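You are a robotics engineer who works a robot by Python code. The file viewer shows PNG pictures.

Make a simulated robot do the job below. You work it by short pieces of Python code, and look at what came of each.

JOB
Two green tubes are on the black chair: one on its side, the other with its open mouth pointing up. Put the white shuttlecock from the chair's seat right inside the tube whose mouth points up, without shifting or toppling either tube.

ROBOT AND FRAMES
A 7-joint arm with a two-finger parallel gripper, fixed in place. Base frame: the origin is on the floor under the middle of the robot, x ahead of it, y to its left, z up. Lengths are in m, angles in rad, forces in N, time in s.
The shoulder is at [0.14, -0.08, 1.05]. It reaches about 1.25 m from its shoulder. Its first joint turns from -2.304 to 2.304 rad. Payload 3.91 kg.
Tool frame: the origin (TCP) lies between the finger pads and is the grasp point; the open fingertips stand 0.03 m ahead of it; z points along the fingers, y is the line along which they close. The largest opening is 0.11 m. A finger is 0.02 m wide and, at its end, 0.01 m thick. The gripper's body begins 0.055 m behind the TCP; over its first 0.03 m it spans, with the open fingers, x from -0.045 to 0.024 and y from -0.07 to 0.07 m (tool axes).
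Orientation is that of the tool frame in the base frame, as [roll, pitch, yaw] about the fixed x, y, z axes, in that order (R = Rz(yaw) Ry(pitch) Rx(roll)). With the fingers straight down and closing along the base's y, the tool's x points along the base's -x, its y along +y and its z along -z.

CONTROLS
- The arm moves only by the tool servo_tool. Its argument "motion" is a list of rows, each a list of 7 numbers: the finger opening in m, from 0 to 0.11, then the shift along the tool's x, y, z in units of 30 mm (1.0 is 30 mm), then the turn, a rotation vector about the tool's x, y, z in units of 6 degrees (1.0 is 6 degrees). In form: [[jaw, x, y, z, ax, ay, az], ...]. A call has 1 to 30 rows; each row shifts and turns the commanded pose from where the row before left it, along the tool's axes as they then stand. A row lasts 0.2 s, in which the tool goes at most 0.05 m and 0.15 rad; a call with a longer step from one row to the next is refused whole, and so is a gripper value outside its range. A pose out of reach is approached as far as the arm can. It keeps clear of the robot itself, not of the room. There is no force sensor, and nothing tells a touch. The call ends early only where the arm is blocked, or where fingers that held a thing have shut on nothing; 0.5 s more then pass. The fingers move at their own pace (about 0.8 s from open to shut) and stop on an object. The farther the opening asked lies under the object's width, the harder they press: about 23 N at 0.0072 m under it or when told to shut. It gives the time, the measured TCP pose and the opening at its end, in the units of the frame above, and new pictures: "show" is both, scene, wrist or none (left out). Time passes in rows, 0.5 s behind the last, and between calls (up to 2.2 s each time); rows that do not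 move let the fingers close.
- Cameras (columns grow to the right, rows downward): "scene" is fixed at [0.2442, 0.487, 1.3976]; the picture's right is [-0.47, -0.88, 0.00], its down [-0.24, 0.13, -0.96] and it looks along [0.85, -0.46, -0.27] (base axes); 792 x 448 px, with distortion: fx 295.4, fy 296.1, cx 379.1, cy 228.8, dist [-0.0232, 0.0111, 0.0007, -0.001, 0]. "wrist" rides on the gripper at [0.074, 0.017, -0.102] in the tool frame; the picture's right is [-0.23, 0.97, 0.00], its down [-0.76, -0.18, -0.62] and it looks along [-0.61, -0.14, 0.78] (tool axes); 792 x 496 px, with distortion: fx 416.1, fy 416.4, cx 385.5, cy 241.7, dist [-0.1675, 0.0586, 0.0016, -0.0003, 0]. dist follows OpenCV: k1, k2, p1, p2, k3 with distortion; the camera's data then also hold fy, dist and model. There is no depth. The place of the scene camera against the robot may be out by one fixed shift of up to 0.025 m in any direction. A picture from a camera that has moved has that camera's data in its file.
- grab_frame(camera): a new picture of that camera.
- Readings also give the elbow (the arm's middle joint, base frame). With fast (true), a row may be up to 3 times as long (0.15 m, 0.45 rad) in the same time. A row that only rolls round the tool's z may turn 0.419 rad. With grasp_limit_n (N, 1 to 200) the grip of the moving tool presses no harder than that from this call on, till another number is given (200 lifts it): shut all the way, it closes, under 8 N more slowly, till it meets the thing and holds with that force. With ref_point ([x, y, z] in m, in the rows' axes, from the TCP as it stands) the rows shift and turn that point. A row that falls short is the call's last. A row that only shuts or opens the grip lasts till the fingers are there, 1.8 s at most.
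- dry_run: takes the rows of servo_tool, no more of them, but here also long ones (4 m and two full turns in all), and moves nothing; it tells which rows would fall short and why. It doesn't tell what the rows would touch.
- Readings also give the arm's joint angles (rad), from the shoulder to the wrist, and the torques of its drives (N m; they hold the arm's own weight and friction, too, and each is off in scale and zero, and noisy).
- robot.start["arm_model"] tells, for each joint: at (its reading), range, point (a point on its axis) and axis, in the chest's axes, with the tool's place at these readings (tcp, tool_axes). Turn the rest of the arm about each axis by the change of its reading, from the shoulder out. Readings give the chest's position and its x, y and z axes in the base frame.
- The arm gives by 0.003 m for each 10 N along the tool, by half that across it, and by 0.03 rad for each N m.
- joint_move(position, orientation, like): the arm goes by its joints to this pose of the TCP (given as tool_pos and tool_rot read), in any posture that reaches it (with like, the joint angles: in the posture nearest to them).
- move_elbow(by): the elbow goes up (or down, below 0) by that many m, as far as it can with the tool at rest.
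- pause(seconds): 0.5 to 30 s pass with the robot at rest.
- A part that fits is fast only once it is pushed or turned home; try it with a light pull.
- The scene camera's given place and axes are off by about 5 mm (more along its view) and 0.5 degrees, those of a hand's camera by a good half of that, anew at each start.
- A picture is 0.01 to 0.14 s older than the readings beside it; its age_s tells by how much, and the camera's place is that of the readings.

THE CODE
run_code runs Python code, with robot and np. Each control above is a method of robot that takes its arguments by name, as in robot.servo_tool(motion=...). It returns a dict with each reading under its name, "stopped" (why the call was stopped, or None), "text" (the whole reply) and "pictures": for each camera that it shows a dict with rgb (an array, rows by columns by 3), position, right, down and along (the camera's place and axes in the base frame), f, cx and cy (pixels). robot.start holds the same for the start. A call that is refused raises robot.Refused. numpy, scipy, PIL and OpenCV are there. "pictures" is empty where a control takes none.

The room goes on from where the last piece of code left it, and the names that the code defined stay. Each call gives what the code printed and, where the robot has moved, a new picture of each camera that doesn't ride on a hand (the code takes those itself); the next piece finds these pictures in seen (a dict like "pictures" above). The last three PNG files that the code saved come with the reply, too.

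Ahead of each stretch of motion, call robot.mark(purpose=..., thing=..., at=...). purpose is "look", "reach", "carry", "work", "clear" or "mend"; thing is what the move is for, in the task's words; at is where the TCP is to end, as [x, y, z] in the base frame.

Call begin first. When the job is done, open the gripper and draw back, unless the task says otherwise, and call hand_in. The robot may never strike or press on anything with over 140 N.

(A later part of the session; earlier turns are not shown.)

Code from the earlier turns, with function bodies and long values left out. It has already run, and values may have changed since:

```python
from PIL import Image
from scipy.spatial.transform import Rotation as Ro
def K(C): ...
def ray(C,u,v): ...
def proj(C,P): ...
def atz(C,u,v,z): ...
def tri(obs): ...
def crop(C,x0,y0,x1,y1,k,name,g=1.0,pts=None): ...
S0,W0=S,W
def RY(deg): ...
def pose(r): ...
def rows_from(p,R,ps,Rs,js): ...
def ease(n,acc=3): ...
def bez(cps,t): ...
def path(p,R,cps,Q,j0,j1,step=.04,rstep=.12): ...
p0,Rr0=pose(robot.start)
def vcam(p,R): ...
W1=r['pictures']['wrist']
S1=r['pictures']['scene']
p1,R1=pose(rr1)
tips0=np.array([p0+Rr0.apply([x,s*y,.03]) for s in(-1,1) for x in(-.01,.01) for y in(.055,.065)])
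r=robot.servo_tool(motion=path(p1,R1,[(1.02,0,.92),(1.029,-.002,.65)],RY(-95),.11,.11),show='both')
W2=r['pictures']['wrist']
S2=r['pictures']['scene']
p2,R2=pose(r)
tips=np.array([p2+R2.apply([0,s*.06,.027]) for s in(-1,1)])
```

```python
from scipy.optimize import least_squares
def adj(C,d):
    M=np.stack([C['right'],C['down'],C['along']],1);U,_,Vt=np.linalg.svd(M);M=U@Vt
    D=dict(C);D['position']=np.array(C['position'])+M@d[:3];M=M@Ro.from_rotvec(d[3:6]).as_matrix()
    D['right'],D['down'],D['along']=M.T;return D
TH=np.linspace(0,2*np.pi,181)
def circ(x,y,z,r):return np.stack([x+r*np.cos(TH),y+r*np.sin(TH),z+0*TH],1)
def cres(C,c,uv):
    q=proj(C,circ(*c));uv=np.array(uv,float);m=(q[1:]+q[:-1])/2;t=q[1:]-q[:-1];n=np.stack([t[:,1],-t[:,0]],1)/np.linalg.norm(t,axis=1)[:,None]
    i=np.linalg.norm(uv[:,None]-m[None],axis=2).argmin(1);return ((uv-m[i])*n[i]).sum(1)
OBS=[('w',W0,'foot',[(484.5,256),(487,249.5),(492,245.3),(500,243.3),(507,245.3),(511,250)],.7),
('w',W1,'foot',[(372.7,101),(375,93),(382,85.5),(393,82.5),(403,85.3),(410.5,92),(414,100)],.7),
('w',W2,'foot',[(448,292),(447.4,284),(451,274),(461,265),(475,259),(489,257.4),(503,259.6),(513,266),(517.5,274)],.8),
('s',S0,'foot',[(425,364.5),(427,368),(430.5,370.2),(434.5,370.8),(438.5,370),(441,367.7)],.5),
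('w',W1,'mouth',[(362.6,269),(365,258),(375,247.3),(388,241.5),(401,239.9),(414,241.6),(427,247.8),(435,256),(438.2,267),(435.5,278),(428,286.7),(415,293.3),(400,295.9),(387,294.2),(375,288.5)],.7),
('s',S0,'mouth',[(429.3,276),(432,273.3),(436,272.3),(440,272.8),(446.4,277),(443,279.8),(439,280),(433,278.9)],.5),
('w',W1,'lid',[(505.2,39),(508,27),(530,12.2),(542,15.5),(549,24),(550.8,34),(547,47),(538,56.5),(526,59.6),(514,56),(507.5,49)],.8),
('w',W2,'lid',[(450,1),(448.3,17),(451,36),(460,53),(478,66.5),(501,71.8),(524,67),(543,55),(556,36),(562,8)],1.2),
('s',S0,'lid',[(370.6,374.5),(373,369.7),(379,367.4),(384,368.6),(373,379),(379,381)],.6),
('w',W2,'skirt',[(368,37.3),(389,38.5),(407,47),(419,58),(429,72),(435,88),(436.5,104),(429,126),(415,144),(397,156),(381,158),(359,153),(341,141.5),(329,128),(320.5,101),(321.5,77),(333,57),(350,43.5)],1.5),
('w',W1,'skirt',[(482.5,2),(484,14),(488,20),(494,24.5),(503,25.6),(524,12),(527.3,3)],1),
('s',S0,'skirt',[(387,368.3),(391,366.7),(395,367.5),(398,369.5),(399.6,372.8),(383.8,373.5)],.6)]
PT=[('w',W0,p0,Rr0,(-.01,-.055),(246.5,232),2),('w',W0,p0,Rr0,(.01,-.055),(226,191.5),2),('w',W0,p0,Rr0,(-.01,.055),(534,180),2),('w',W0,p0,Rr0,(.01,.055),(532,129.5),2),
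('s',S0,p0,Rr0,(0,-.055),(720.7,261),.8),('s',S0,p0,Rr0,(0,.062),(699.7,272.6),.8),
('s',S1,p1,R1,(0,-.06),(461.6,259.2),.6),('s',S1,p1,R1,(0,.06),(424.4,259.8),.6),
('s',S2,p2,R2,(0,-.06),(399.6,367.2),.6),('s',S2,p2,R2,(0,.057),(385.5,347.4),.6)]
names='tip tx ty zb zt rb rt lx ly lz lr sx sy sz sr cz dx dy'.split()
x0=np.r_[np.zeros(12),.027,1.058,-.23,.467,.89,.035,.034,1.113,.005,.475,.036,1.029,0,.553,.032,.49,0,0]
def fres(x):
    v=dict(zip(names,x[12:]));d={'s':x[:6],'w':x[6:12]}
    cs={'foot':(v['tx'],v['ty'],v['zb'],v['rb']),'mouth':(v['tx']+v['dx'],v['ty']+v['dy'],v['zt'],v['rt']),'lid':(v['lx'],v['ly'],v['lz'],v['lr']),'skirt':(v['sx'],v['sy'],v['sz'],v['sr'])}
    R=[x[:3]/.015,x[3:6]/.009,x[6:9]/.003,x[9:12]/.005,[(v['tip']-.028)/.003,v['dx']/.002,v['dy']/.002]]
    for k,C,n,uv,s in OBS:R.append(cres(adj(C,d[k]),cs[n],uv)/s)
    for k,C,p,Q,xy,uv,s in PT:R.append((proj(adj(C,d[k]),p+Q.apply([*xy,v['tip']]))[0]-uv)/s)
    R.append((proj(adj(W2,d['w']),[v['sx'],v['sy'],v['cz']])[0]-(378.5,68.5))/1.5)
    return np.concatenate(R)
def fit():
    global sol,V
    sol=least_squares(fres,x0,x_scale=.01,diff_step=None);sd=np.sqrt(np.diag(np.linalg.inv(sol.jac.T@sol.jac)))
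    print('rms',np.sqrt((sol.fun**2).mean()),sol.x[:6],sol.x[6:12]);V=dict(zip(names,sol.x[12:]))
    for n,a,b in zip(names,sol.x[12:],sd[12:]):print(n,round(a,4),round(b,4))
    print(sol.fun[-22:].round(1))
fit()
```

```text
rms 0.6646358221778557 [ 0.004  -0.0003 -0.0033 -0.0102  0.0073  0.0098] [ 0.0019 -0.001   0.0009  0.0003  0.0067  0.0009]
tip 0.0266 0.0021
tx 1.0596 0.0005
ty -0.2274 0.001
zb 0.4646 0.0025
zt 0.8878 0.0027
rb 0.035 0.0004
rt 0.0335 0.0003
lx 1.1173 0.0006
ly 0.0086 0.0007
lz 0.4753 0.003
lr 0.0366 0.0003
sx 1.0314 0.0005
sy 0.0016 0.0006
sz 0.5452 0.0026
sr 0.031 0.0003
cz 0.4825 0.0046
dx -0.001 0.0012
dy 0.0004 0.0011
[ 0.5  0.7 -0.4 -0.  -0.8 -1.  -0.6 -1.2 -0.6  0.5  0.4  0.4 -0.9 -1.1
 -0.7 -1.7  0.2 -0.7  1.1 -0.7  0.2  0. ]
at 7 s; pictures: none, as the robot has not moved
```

```python
g=np.array([1.0314,.0016,.554])
robot.mark(purpose='reach',thing='white shuttlecock',at=g.tolist())
r=robot.servo_tool(motion=path(p2,R2,[g],RY(-95),.11,.085,step=.025),show='both')
print(r['text']);W3=r['pictures']['wrist'];S3=r['pictures']['scene'];p3,R3=pose(r)
crop(W3,200,50,600,350,3,'w.png',1,proj(adj(W3,sol.x[6:12]),circ(V['sx'],V['sy'],V['sz'],V['sr'])))
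crop(S3,355,330,435,410,12,'c.png',.7)
```

```text
time_s: 9.6
tool_pos: [1.0311, 0.0023, 0.5551]
tool_rot: [-3.138, -0.002, 1.484]
gripper_width: 0.085
joint angles: [-0.002, 1.379, 0.176, 1.07, -0.26, 0.716, 1.892]
joint torques: [-0.73, -58.97, 3.23, -13.9, -0.01, 0.04, -0.06]
elbow: [0.6769, -0.0722, 1.1101]
joints allow a turn about the tool's z of: [1.571, -5.236]
chest position: [0.1415, 0.0003, 1.0503]
chest axes: [[1.0, -0.0003, -0.0001], [0.0003, 1.0, 0.0], [0.0001, 0.0, 1.0]]
at 10 s; pictures: scene, w.png, c.png
```

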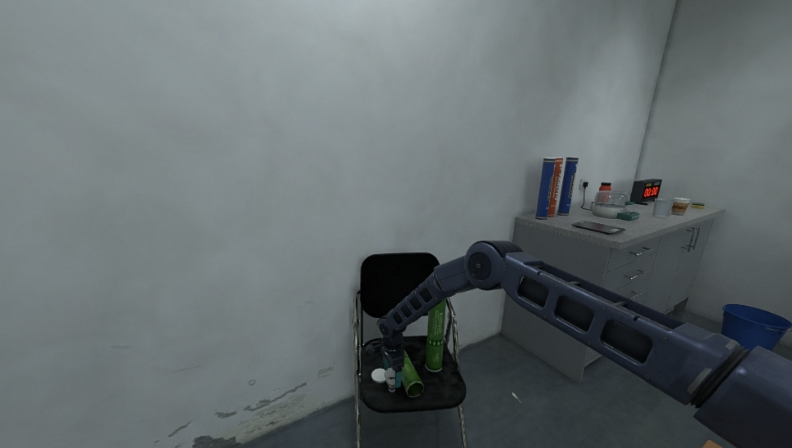

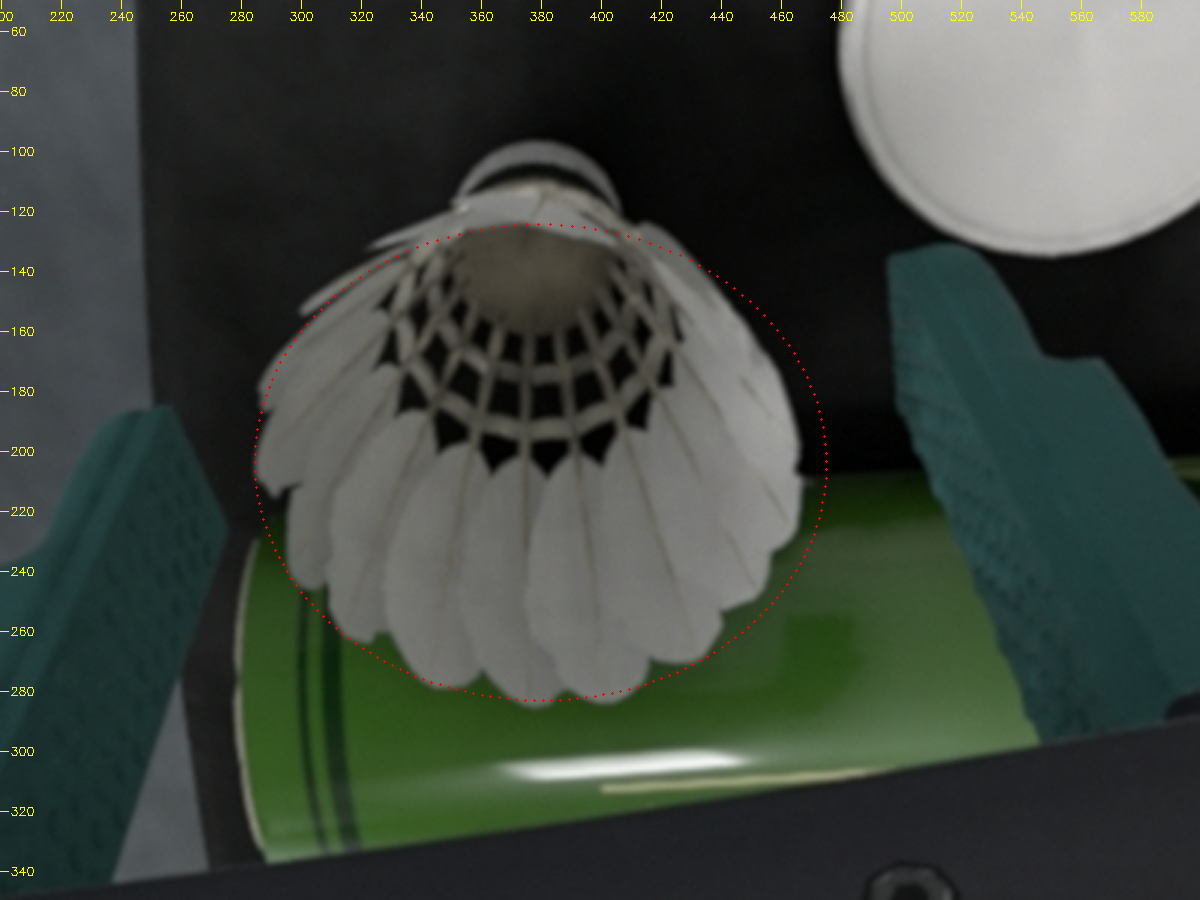

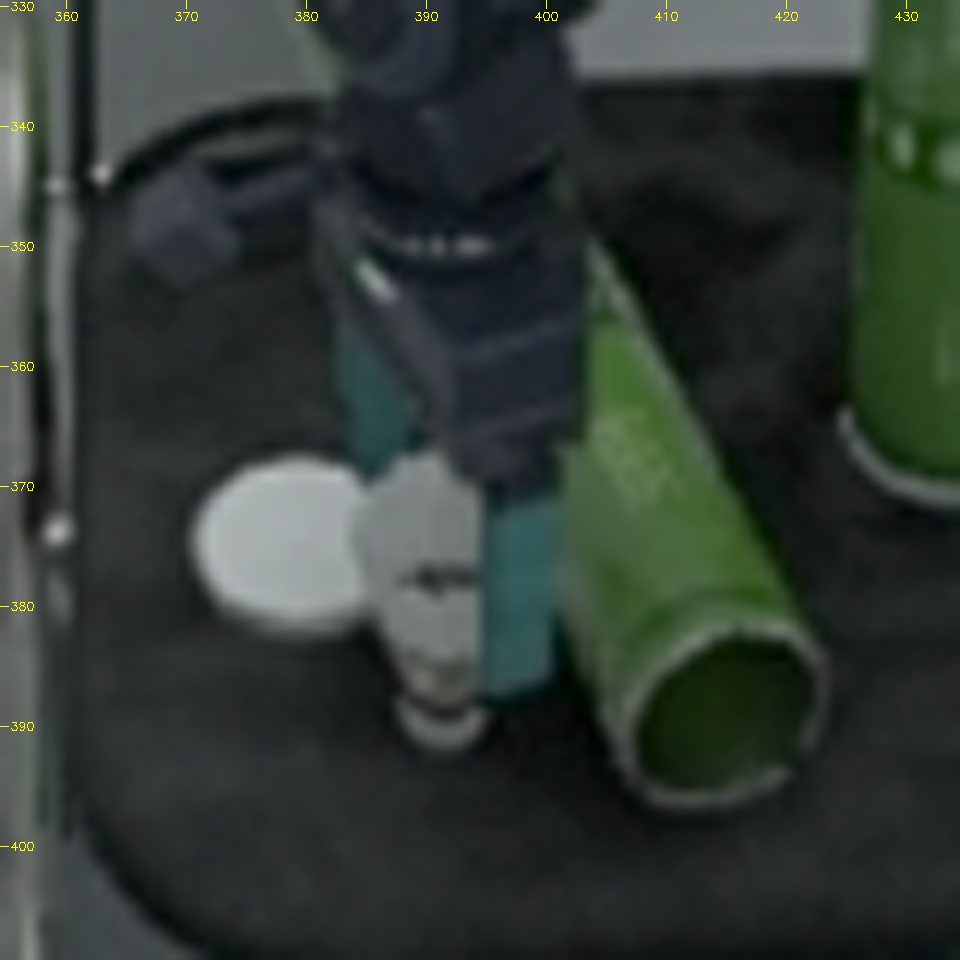

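```python
OBS+=[('w',W3,'skirt',[(323,131),(300,153),(286,179),(285,208),(299,243),(317,262),(346,279),(378,285.5),(403,284),(434,267),(453,247),(466,222),(466,192),(459,169),(440,143),(416,124)],3),
('w',W3,'lid',[(479,68),(482,90),(495,113),(520,130.5),(550,135),(575,131.5),(597,121.5)],1.5)]
fit()
```

```text
rms 0.7438682852744902 [ 0.0035 -0.0012 -0.0032 -0.0117  0.0078  0.009 ] [ 0.0023 -0.0009  0.0011  0.0008  0.0047 -0.0009]
tip 0.0266 0.0021
tx 1.0593 0.0005
ty -0.2287 0.0009
zb 0.4629 0.0024
zt 0.8866 0.0026
rb 0.0352 0.0004
rt 0.0337 0.0003
lx 1.1174 0.0005
ly 0.008 0.0006
lz 0.472 0.0025
lr 0.0369 0.0003
sx 1.0307 0.0004
sy 0.0011 0.0006
sz 0.5434 0.0023
sr 0.0312 0.0002
cz 0.4802 0.0045
dx -0.0002 0.0012
dy 0.0009 0.001
[ 0.3  0.5 -0.5 -0.3 -0.8 -1.  -0.6 -1.3 -0.7  0.7  0.3  0.7 -0.9 -1.3
 -0.7 -2.   0.  -1.2  0.9 -1.2  0.   0. ]
at 10 s; pictures: none, as the robot has not moved
```

```python
g2=np.array([1.0305,.0011,.552])
robot.mark(purpose='reach',thing='white shuttlecock',at=g2.tolist())
rows=rows_from(g,RY(-95),[g2],[RY(-95)],[0.0])+[[0,0,0,0,0,0,0]]*4
r=robot.servo_tool(motion=rows,grasp_limit_n=3,show='both')
print(r['text']);W4=r['pictures']['wrist'];S4=r['pictures']['scene'];p4,R4=pose(r)
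crop(W4,200,50,600,350,3,'w.png',1)
crop(S4,355,330,435,410,12,'c.png',.7)
```

```text
time_s: 11.2
tool_pos: [1.0288, 0.0024, 0.5539]
tool_rot: [-3.138, -0.002, 1.484]
gripper_width: 0.0688
joint angles: [-0.002, 1.379, 0.175, 1.073, -0.26, 0.712, 1.892]
joint torques: [-0.06, -59.45, 2.78, -13.51, -0.02, 0.11, -0.02]
elbow: [0.6769, -0.0722, 1.1101]
joints allow a turn about the tool's z of: [1.571, -5.236]
chest position: [0.1415, 0.0003, 1.0503]
chest axes: [[1.0, -0.0003, -0.0001], [0.0003, 1.0, 0.0], [0.0001, 0.0, 1.0]]
at 11 s; pictures: scene, w.png, c.png
```

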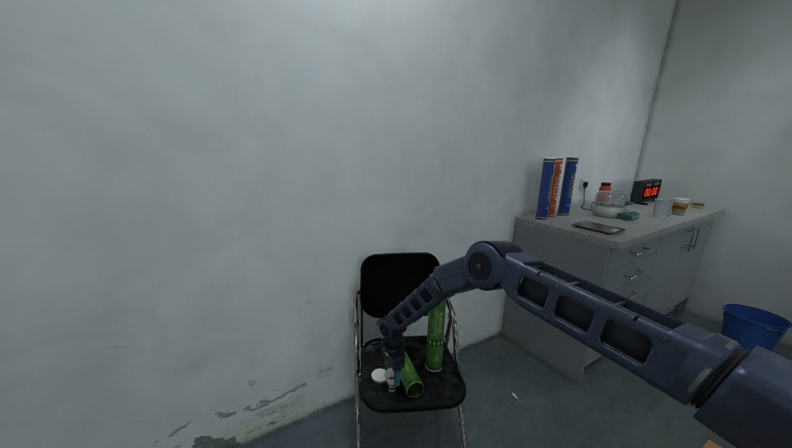

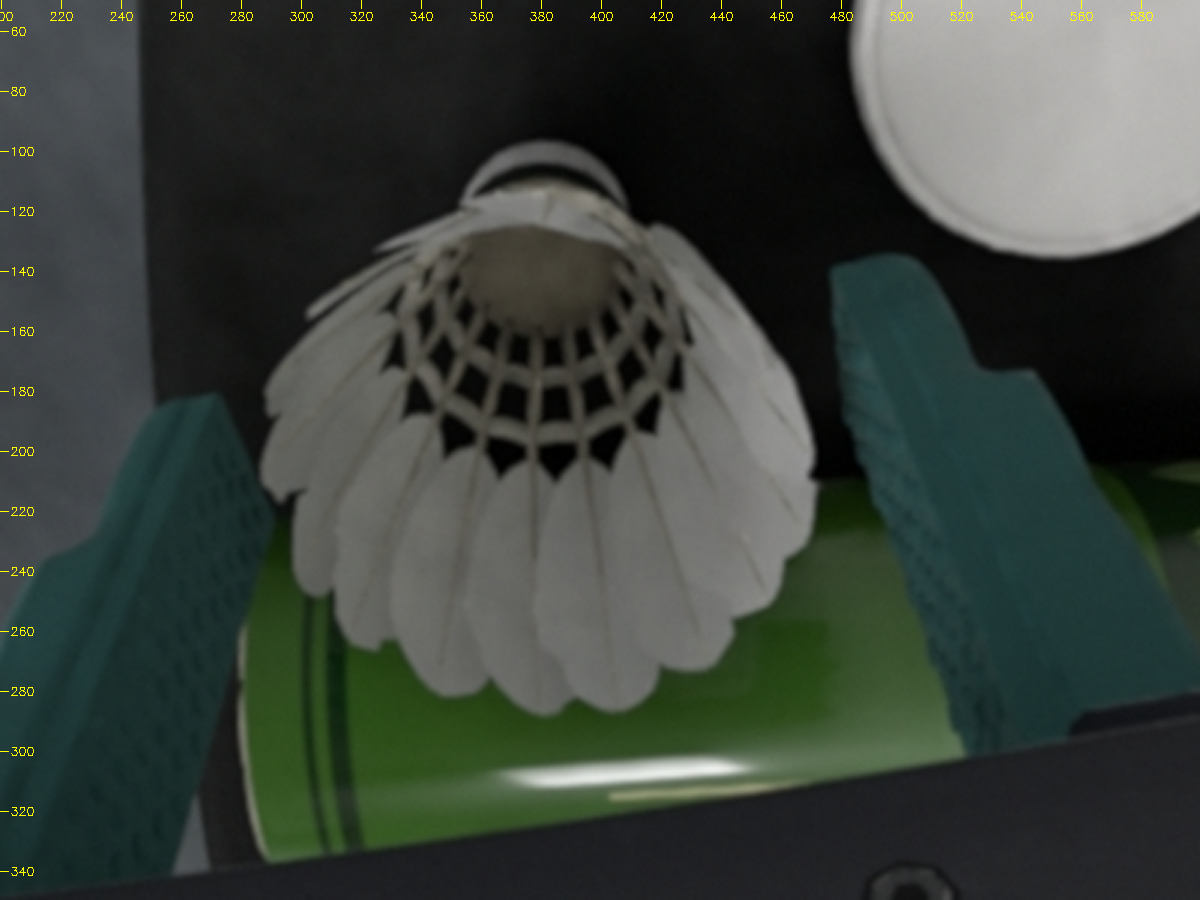

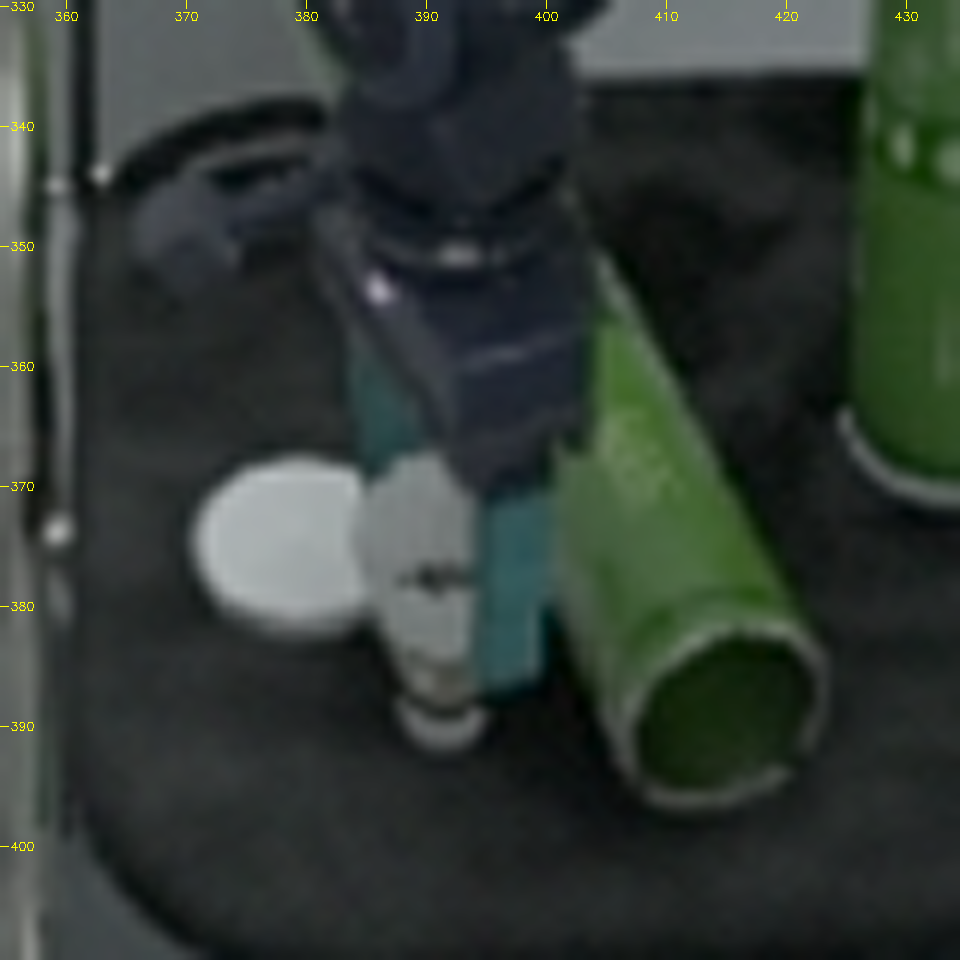

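```python
r=robot.servo_tool(motion=[[0,0,0,0,0,0,0]]*3,show='both')
print(r['text']);W4=r['pictures']['wrist'];S4=r['pictures']['scene'];p4,R4=pose(r)
crop(W4,200,50,600,350,3,'w.png',1)
```

```text
time_s: 12.3
tool_pos: [1.0289, 0.0023, 0.5537]
tool_rot: [-3.138, -0.004, 1.484]
gripper_width: 0.064
joint angles: [-0.002, 1.381, 0.175, 1.072, -0.26, 0.712, 1.892]
joint torques: [-0.14, -59.74, 3.1, -13.68, 0.02, -0.02, -0.05]
elbow: [0.6774, -0.0696, 1.1102]
joints allow a turn about the tool's z of: [1.571, -5.236]
chest position: [0.1415, 0.0003, 1.0503]
chest axes: [[1.0, -0.0003, -0.0001], [0.0003, 1.0, 0.0], [0.0001, 0.0, 1.0]]
at 12 s; pictures: scene, w.png
```

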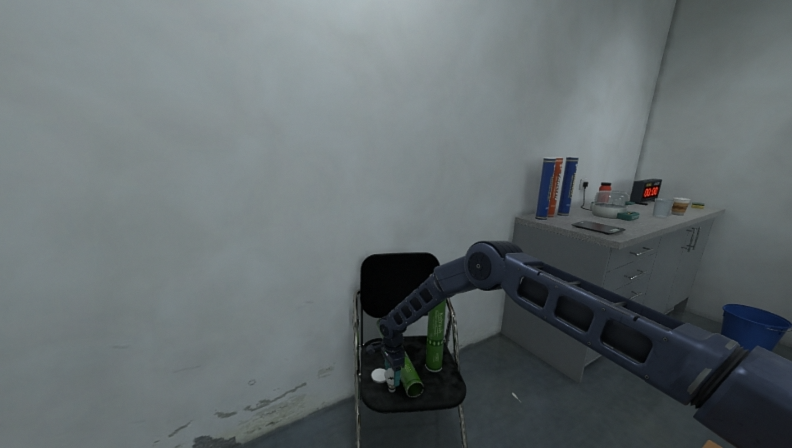

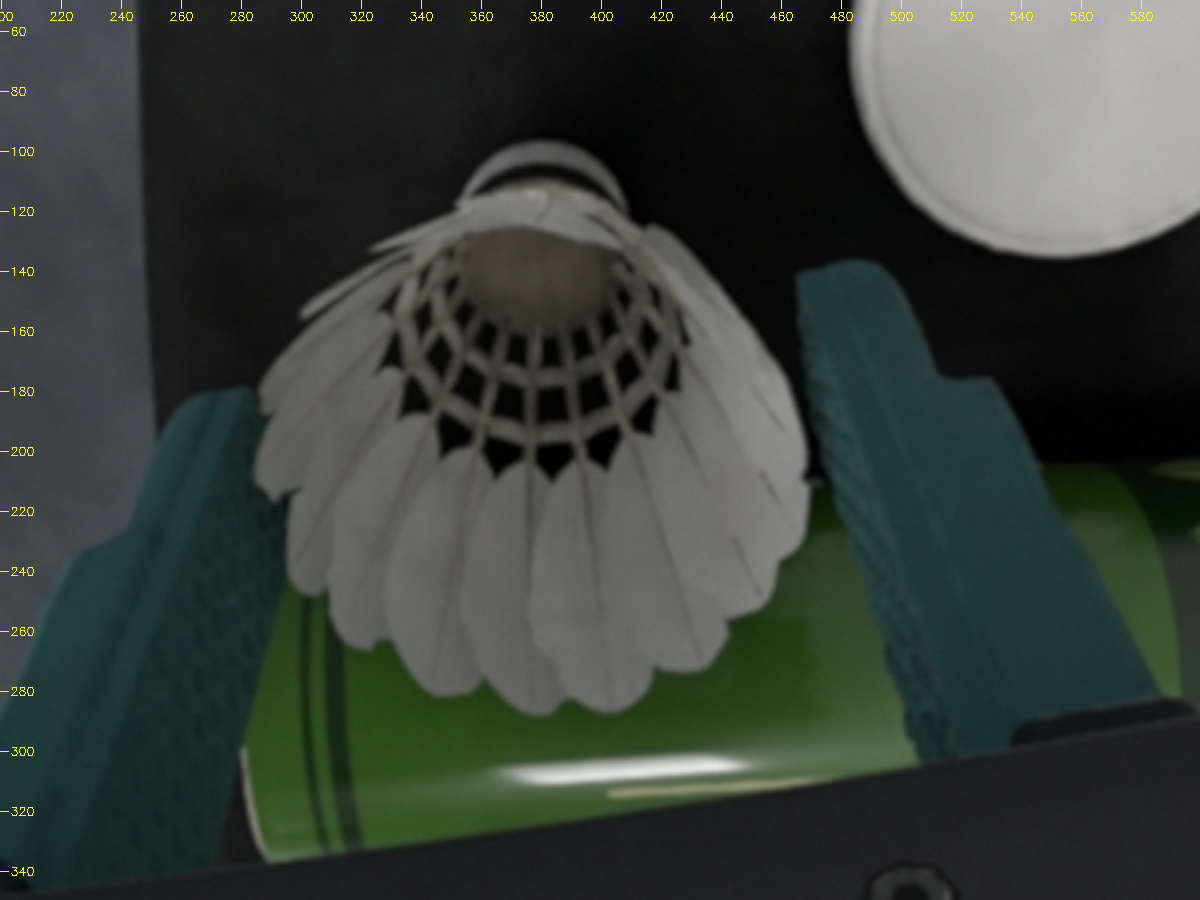

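```python
r=robot.grab_frame(camera='wrist');print({k:v for k,v in r.items() if k!='pictures'})
W5=r['pictures']['wrist'];crop(W5,200,50,600,350,3,'w.png',1)
```

```text
{'stopped': None, 'text': 'taken', 'taken': ''}
at 12 s; pictures: w.png
```

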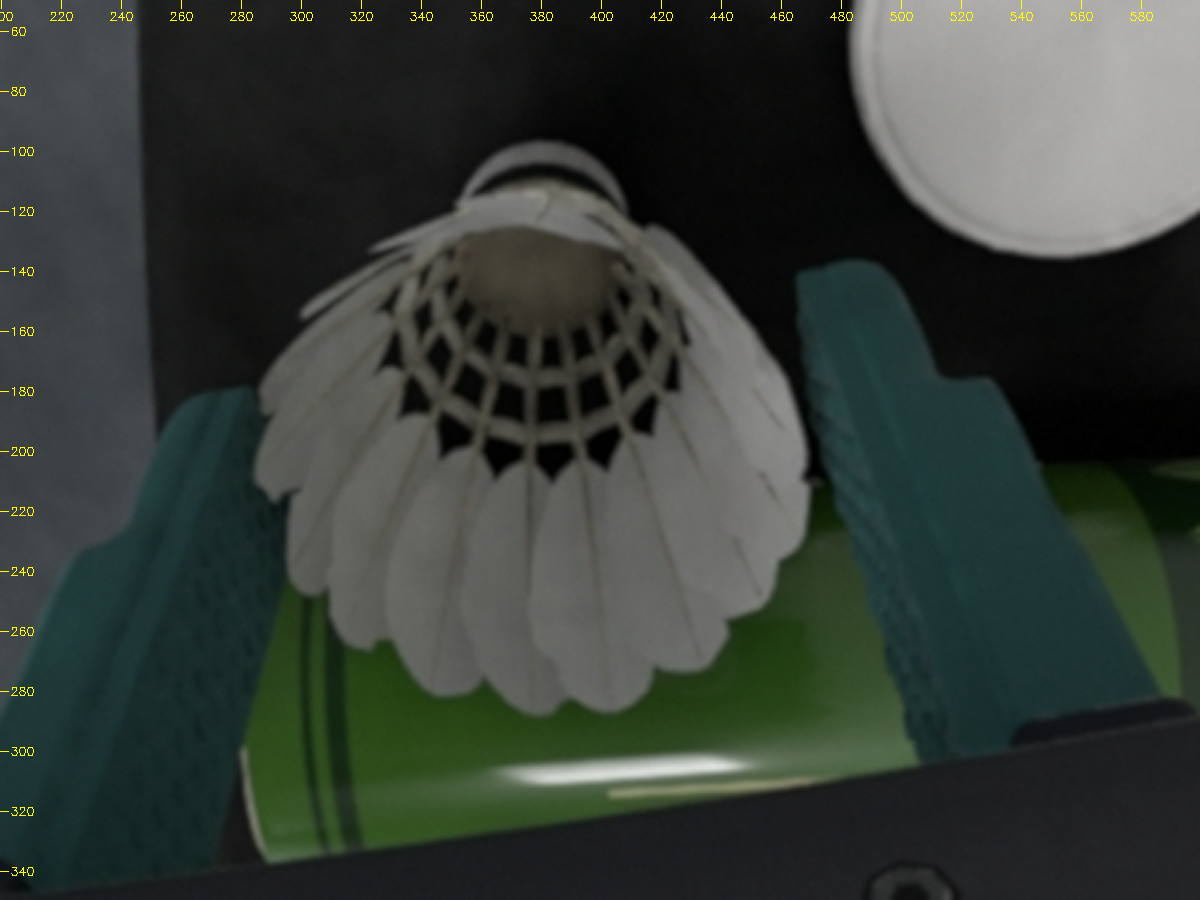

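```python
robot.mark(purpose='carry',thing='white shuttlecock',at=[1.059,-.228,.92])
c1=g2+[0,0,.07]
r=robot.servo_tool(motion=path(g2,RY(-95),[c1],RY(-95),0,0,step=.025),show='both')
print(r['text']);W5=r['pictures']['wrist'];S5=r['pictures']['scene'];p5,R5=pose(r)
crop(W5,200,50,600,350,3,'w.png',1)
crop(S5,355,320,435,400,12,'c.png',.7)
```

```text
time_s: 13.8
tool_pos: [1.0295, 0.0006, 0.6236]
tool_rot: [-3.138, -0.004, 1.484]
gripper_width: 0.064
joint angles: [0.0, 1.269, 0.169, 1.155, -0.237, 0.74, 1.885]
joint torques: [-0.55, -59.11, 2.96, -14.43, 0.07, 0.2, -0.04]
elbow: [0.6693, -0.0741, 1.1689]
joints allow a turn about the tool's z of: [1.745, -5.236]
chest position: [0.1415, 0.0003, 1.0503]
chest axes: [[1.0, -0.0003, -0.0001], [0.0003, 1.0, 0.0], [0.0001, 0.0, 1.0]]
at 14 s; pictures: scene, w.png, c.png
```

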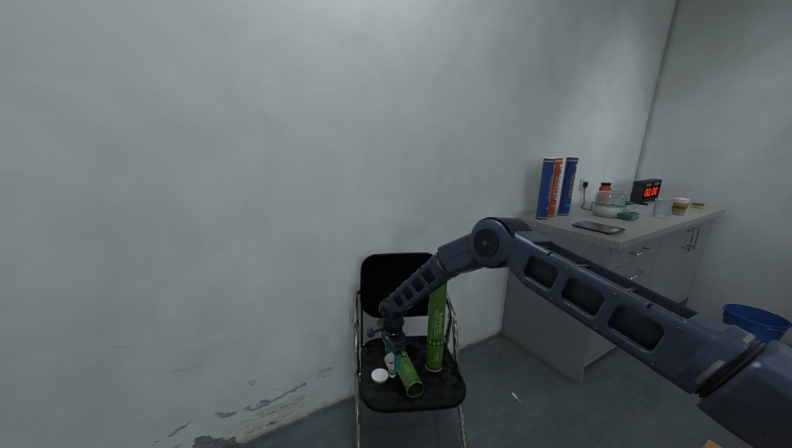

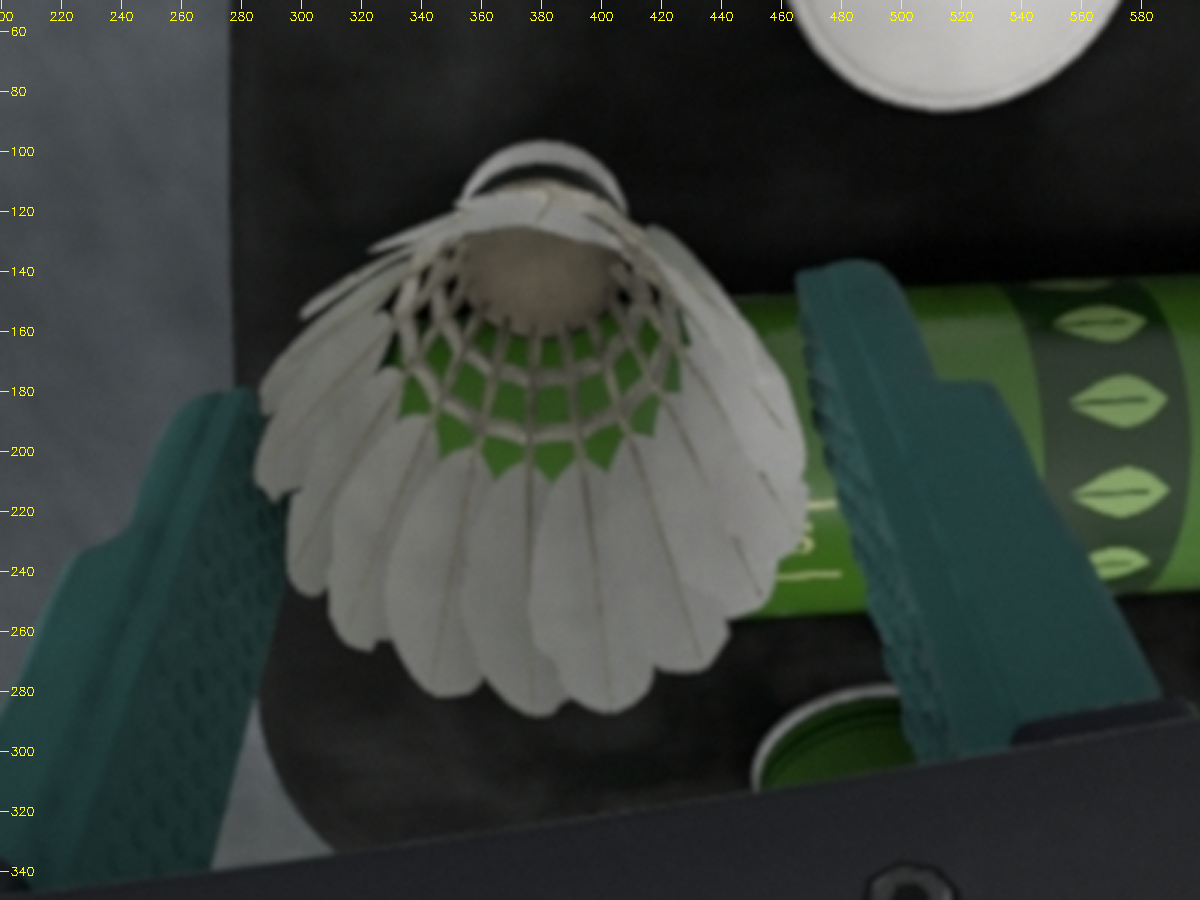

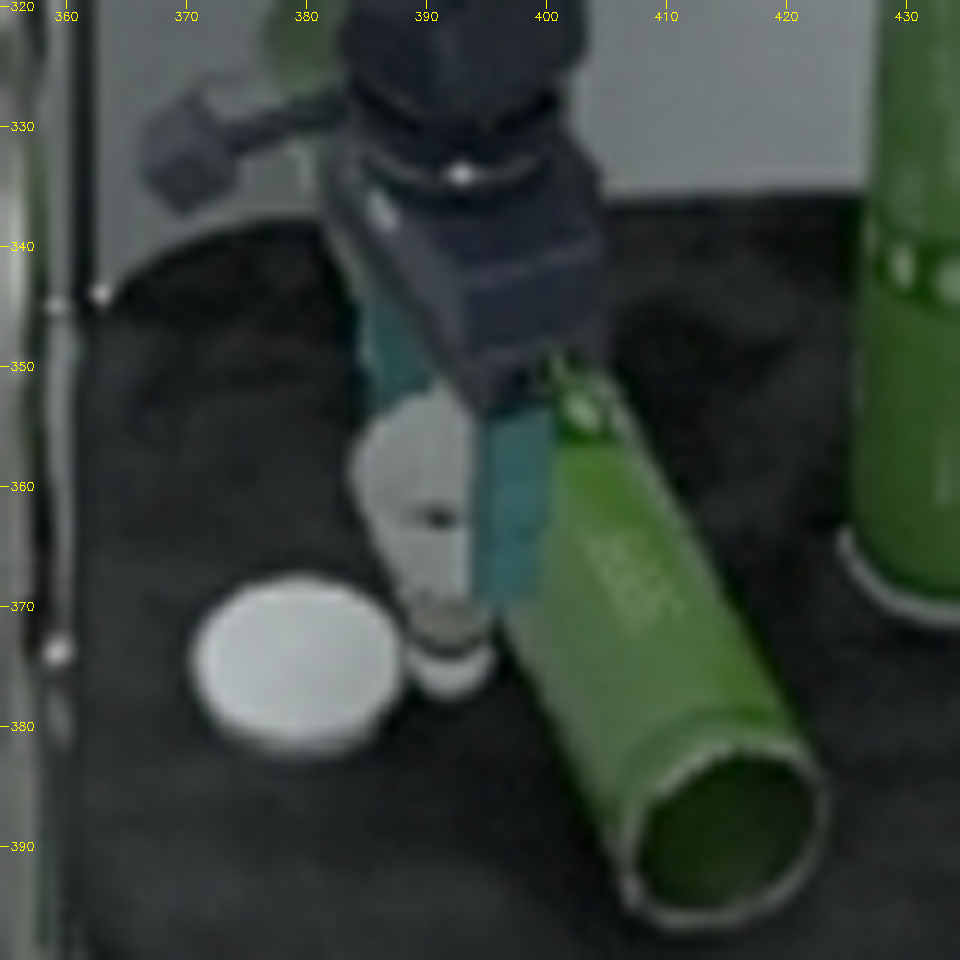

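```python
h=np.array([1.0585,-.227,1.012]);cps=[(1.03,0,1.0),(1.04,-.02,1.08),h]
B=np.array([bez([c1]+cps,t) for t in np.linspace(0,1,100)]);dd=np.linalg.norm(B[:,:2]-h[:2],axis=1)
clear=(B[dd<.12,2]-.094-.887).min();print(clear);assert clear>.02
rows=path(c1,RY(-95),cps,RY(-95),0,0,step=.035);print(len(rows))
r=robot.servo_tool(motion=rows,show='both')
print(r['text']);W6=r['pictures']['wrist'];S6=r['pictures']['scene'];p6,R6=pose(r)
mc=circ(V['tx']+V['dx'],V['ty']+V['dy'],V['zt'],V['rt'])
crop(W6,270,20,500,220,5,'w.png',1,proj(adj(W6,sol.x[6:12]),mc))
crop(S6,405,215,475,295,12,'c.png',.7)
```

```text
0.031000000000000028
20
time_s: 18.1
tool_pos: [1.0574, -0.227, 1.0132]
tool_rot: [3.141, -0.002, 1.485]
gripper_width: 0.064
joint angles: [0.272, 0.897, 0.23, 1.052, -0.188, 1.211, 1.597]
joint torques: [-0.45, -54.15, 2.34, -18.27, -0.05, -0.08, -0.04]
elbow: [0.5766, -0.192, 1.3546]
joints allow a turn about the tool's z of: [1.571, -4.887]
chest position: [0.1415, 0.0003, 1.0503]
chest axes: [[1.0, -0.0003, -0.0001], [0.0003, 1.0, 0.0], [0.0001, 0.0, 1.0]]
at 18 s; pictures: scene, w.png, c.png
```

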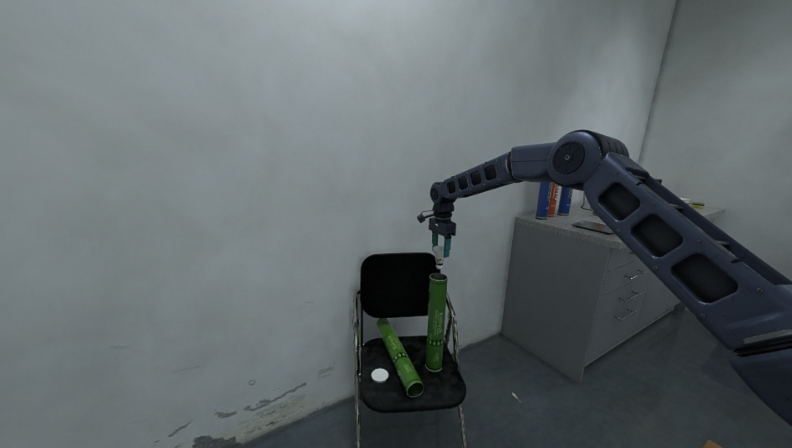

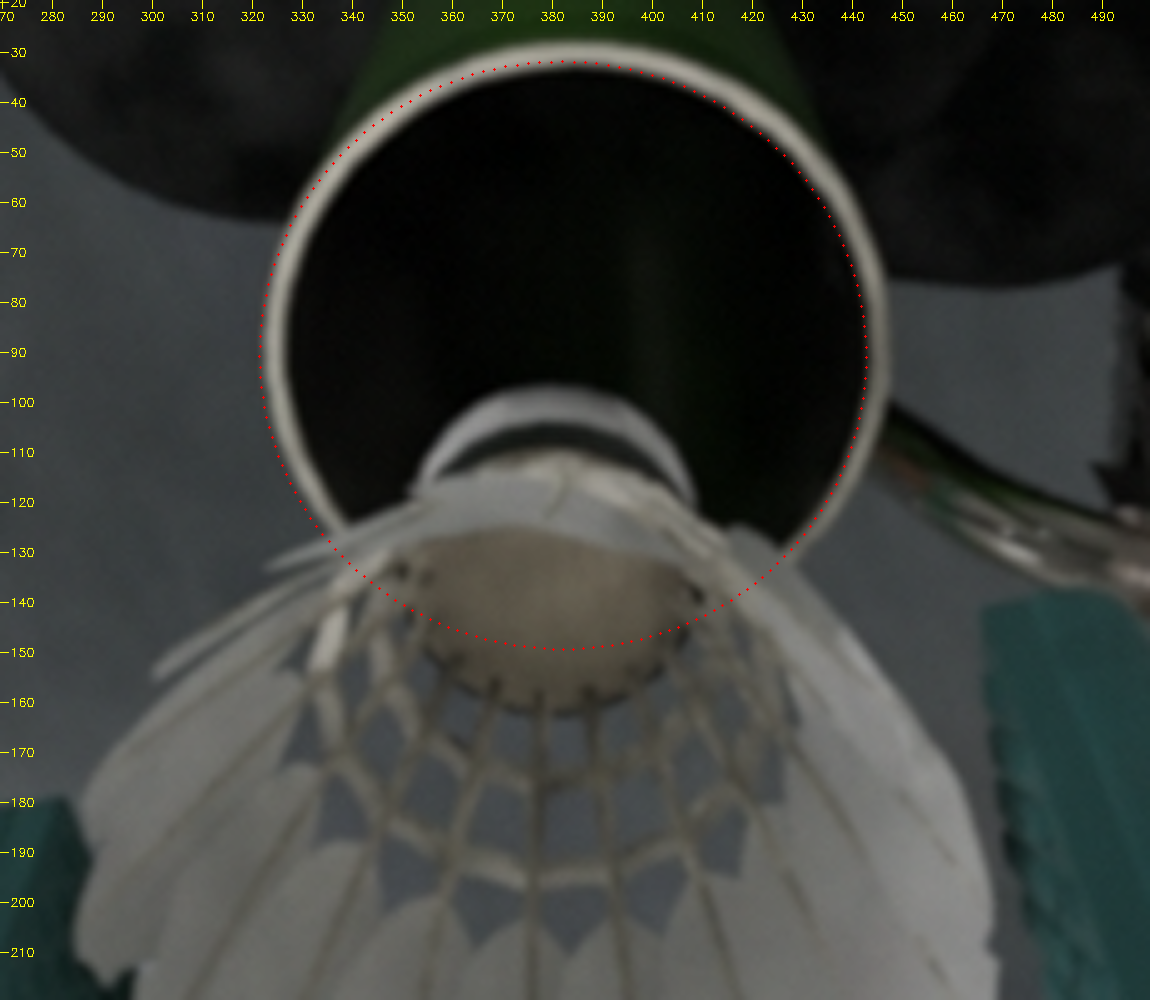

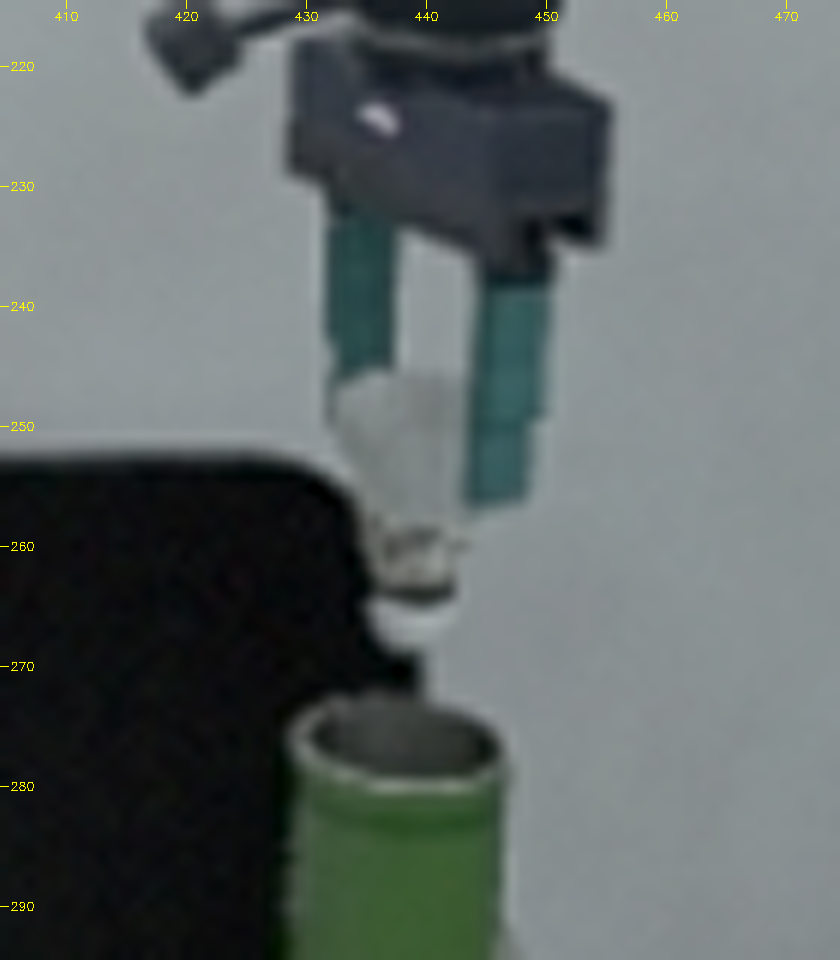

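```python
OBS+=[('w',W6,'mouth',[(335,122),(327.5,107),(324.6,88),(328,68),(338,50),(352,38.5),(368,32.3),(385,30.3),(402,32.7),(418,40),(432,52),(441.5,68),(445.5,89),(442,110),(430,128)],1)]
PT+=[('s',S6,p6,R6,(0,-.039),(445.8,256.4),.6)]
fit()
tm=np.array([V['tx']+V['dx'],V['ty']+V['dy'],V['zt']]);print(tm)
assert np.linalg.norm(tm-[1.06,-.2275,.887])<.004
ins=tm+[-.0003,.001,V['tip']+.008];print(ins)
robot.mark(purpose='carry',thing='white shuttlecock',at=ins.tolist())
r=robot.servo_tool(motion=path(h,RY(-95),[ins],RY(-95),0,0,step=.017),show='both')
print(r['text']);W7=r['pictures']['wrist'];S7=r['pictures']['scene'];p7,R7=pose(r)
crop(W7,240,60,540,300,4,'w.png',1,proj(adj(W7,sol.x[6:12]),circ(*tm,V['rt'])))
crop(S7,405,230,475,310,12,'c.png',.7)
```

```text
rms 0.7358426153781391 [ 0.0039 -0.0004 -0.0036 -0.011   0.0071  0.0083] [ 0.0025 -0.0006  0.0014  0.0003  0.0053 -0.0028]
tip 0.0263 0.0021
tx 1.0597 0.0005
ty -0.2288 0.0008
zb 0.4633 0.0024
zt 0.8855 0.0022
rb 0.0351 0.0004
rt 0.0338 0.0002
lx 1.1173 0.0005
ly 0.0077 0.0006
lz 0.4722 0.0025
lr 0.0369 0.0003
sx 1.0307 0.0004
sy 0.0007 0.0005
sz 0.5435 0.0023
sr 0.0312 0.0002
cz 0.4807 0.0044
dx 0.001 0.0004
dy 0.0004 0.0008
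[-1.1 -0.7 -0.9 -1.2 -0.6 -1.6 -0.6  0.7  0.3  0.6 -0.8 -1.4 -0.6 -2.1
 -0.  -1.3  0.9 -1.3  0.1 -0.5  0.1  0. ]
[ 1.0607 -0.2283  0.8855]
[ 1.0604 -0.2273  0.9198]
time_s: 20.4
tool_pos: [1.0592, -0.2265, 0.92]
tool_rot: [3.141, -0.002, 1.483]
gripper_width: 0.064
joint angles: [0.26, 0.974, 0.202, 1.094, -0.185, 1.089, 1.599]
joint torques: [-0.22, -57.68, 2.76, -18.17, -0.07, -0.02, 0.01]
elbow: [0.5997, -0.1969, 1.316]
joints allow a turn about the tool's z of: [1.745, -5.061]
chest position: [0.1415, 0.0003, 1.0503]
chest axes: [[1.0, -0.0003, -0.0001], [0.0003, 1.0, 0.0001], [0.0001, -0.0001, 1.0]]
at 20 s; pictures: scene, w.png, c.png
```

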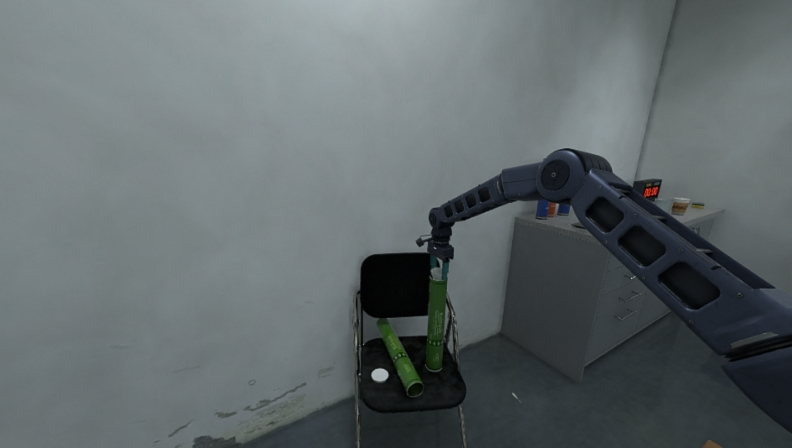

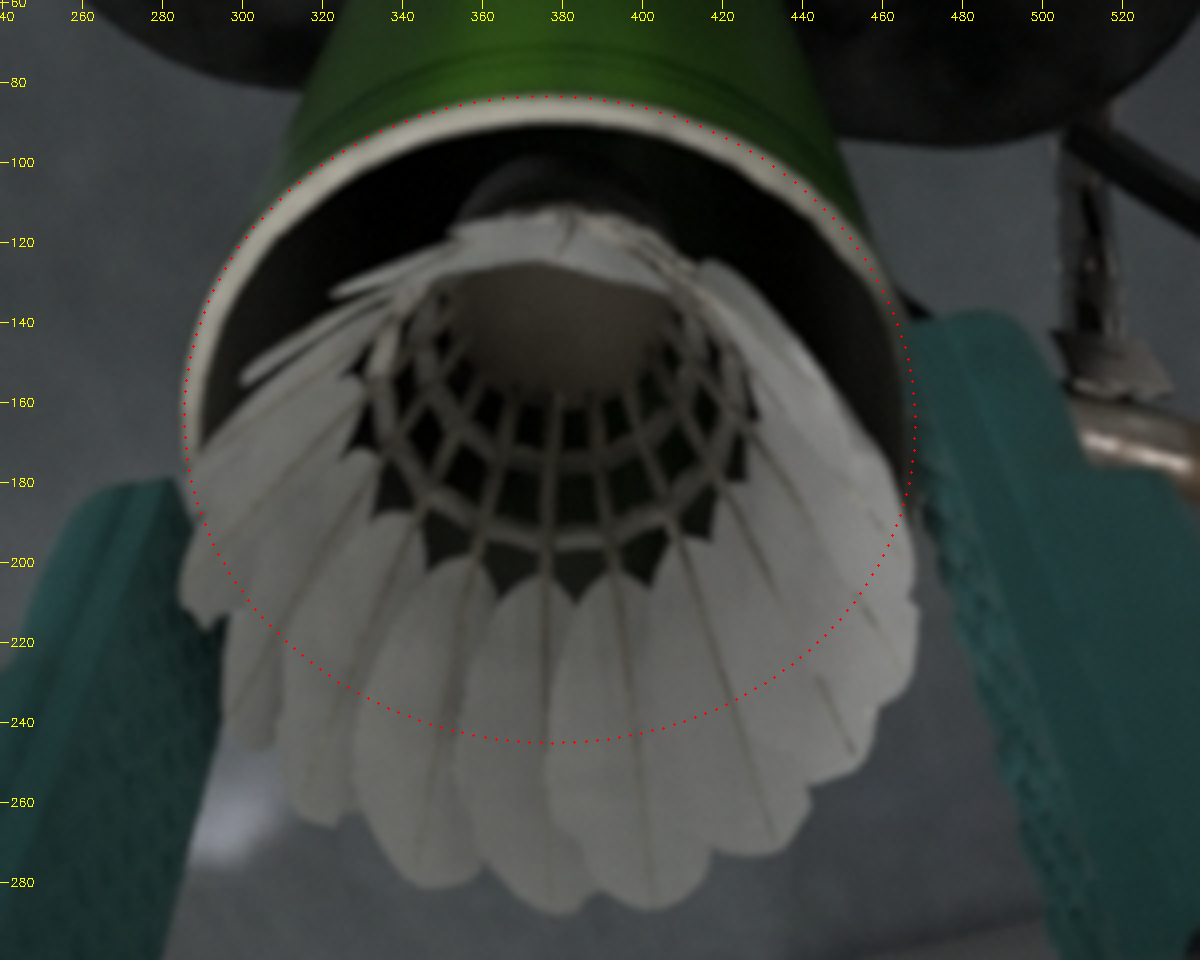

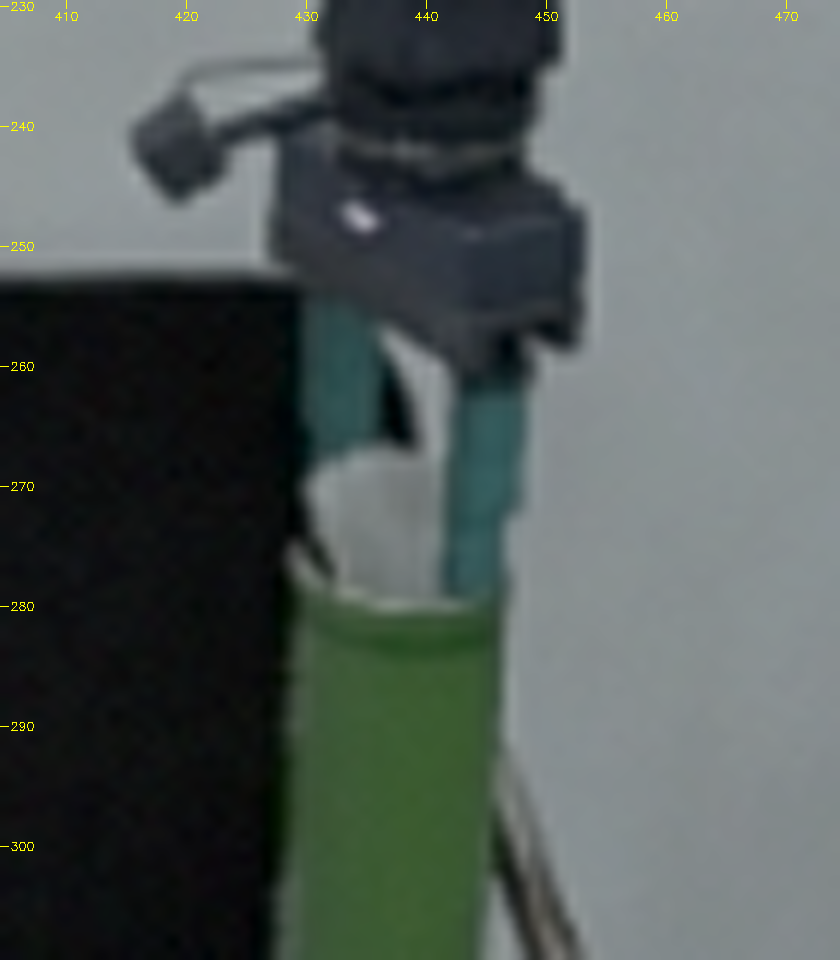

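```python
robot.mark(purpose='clear',thing='white shuttlecock',at=ins.tolist())
r=robot.servo_tool(motion=[[.085,0,0,0,0,0,0]],show='both')
print(r['text']);W8=r['pictures']['wrist'];S8=r['pictures']['scene'];p8,R8=pose(r)
crop(W8,240,60,540,300,4,'w.png',.7)
crop(S8,405,230,475,310,12,'c.png',.7)
```

```text
time_s: 21.2
tool_pos: [1.059, -0.2269, 0.9204]
tool_rot: [3.141, -0.002, 1.483]
gripper_width: 0.0849
joint angles: [0.271, 0.976, 0.223, 1.096, -0.204, 1.091, 1.609]
joint torques: [0.45, -56.78, 3.35, -18.04, -0.03, 0.03, -0.1]
elbow: [0.6019, -0.1963, 1.3178]
joints allow a turn about the tool's z of: [1.745, -5.061]
chest position: [0.1415, 0.0003, 1.0503]
chest axes: [[1.0, -0.0003, -0.0001], [0.0003, 1.0, 0.0], [0.0001, 0.0, 1.0]]
at 21 s; pictures: scene, w.png, c.png
```

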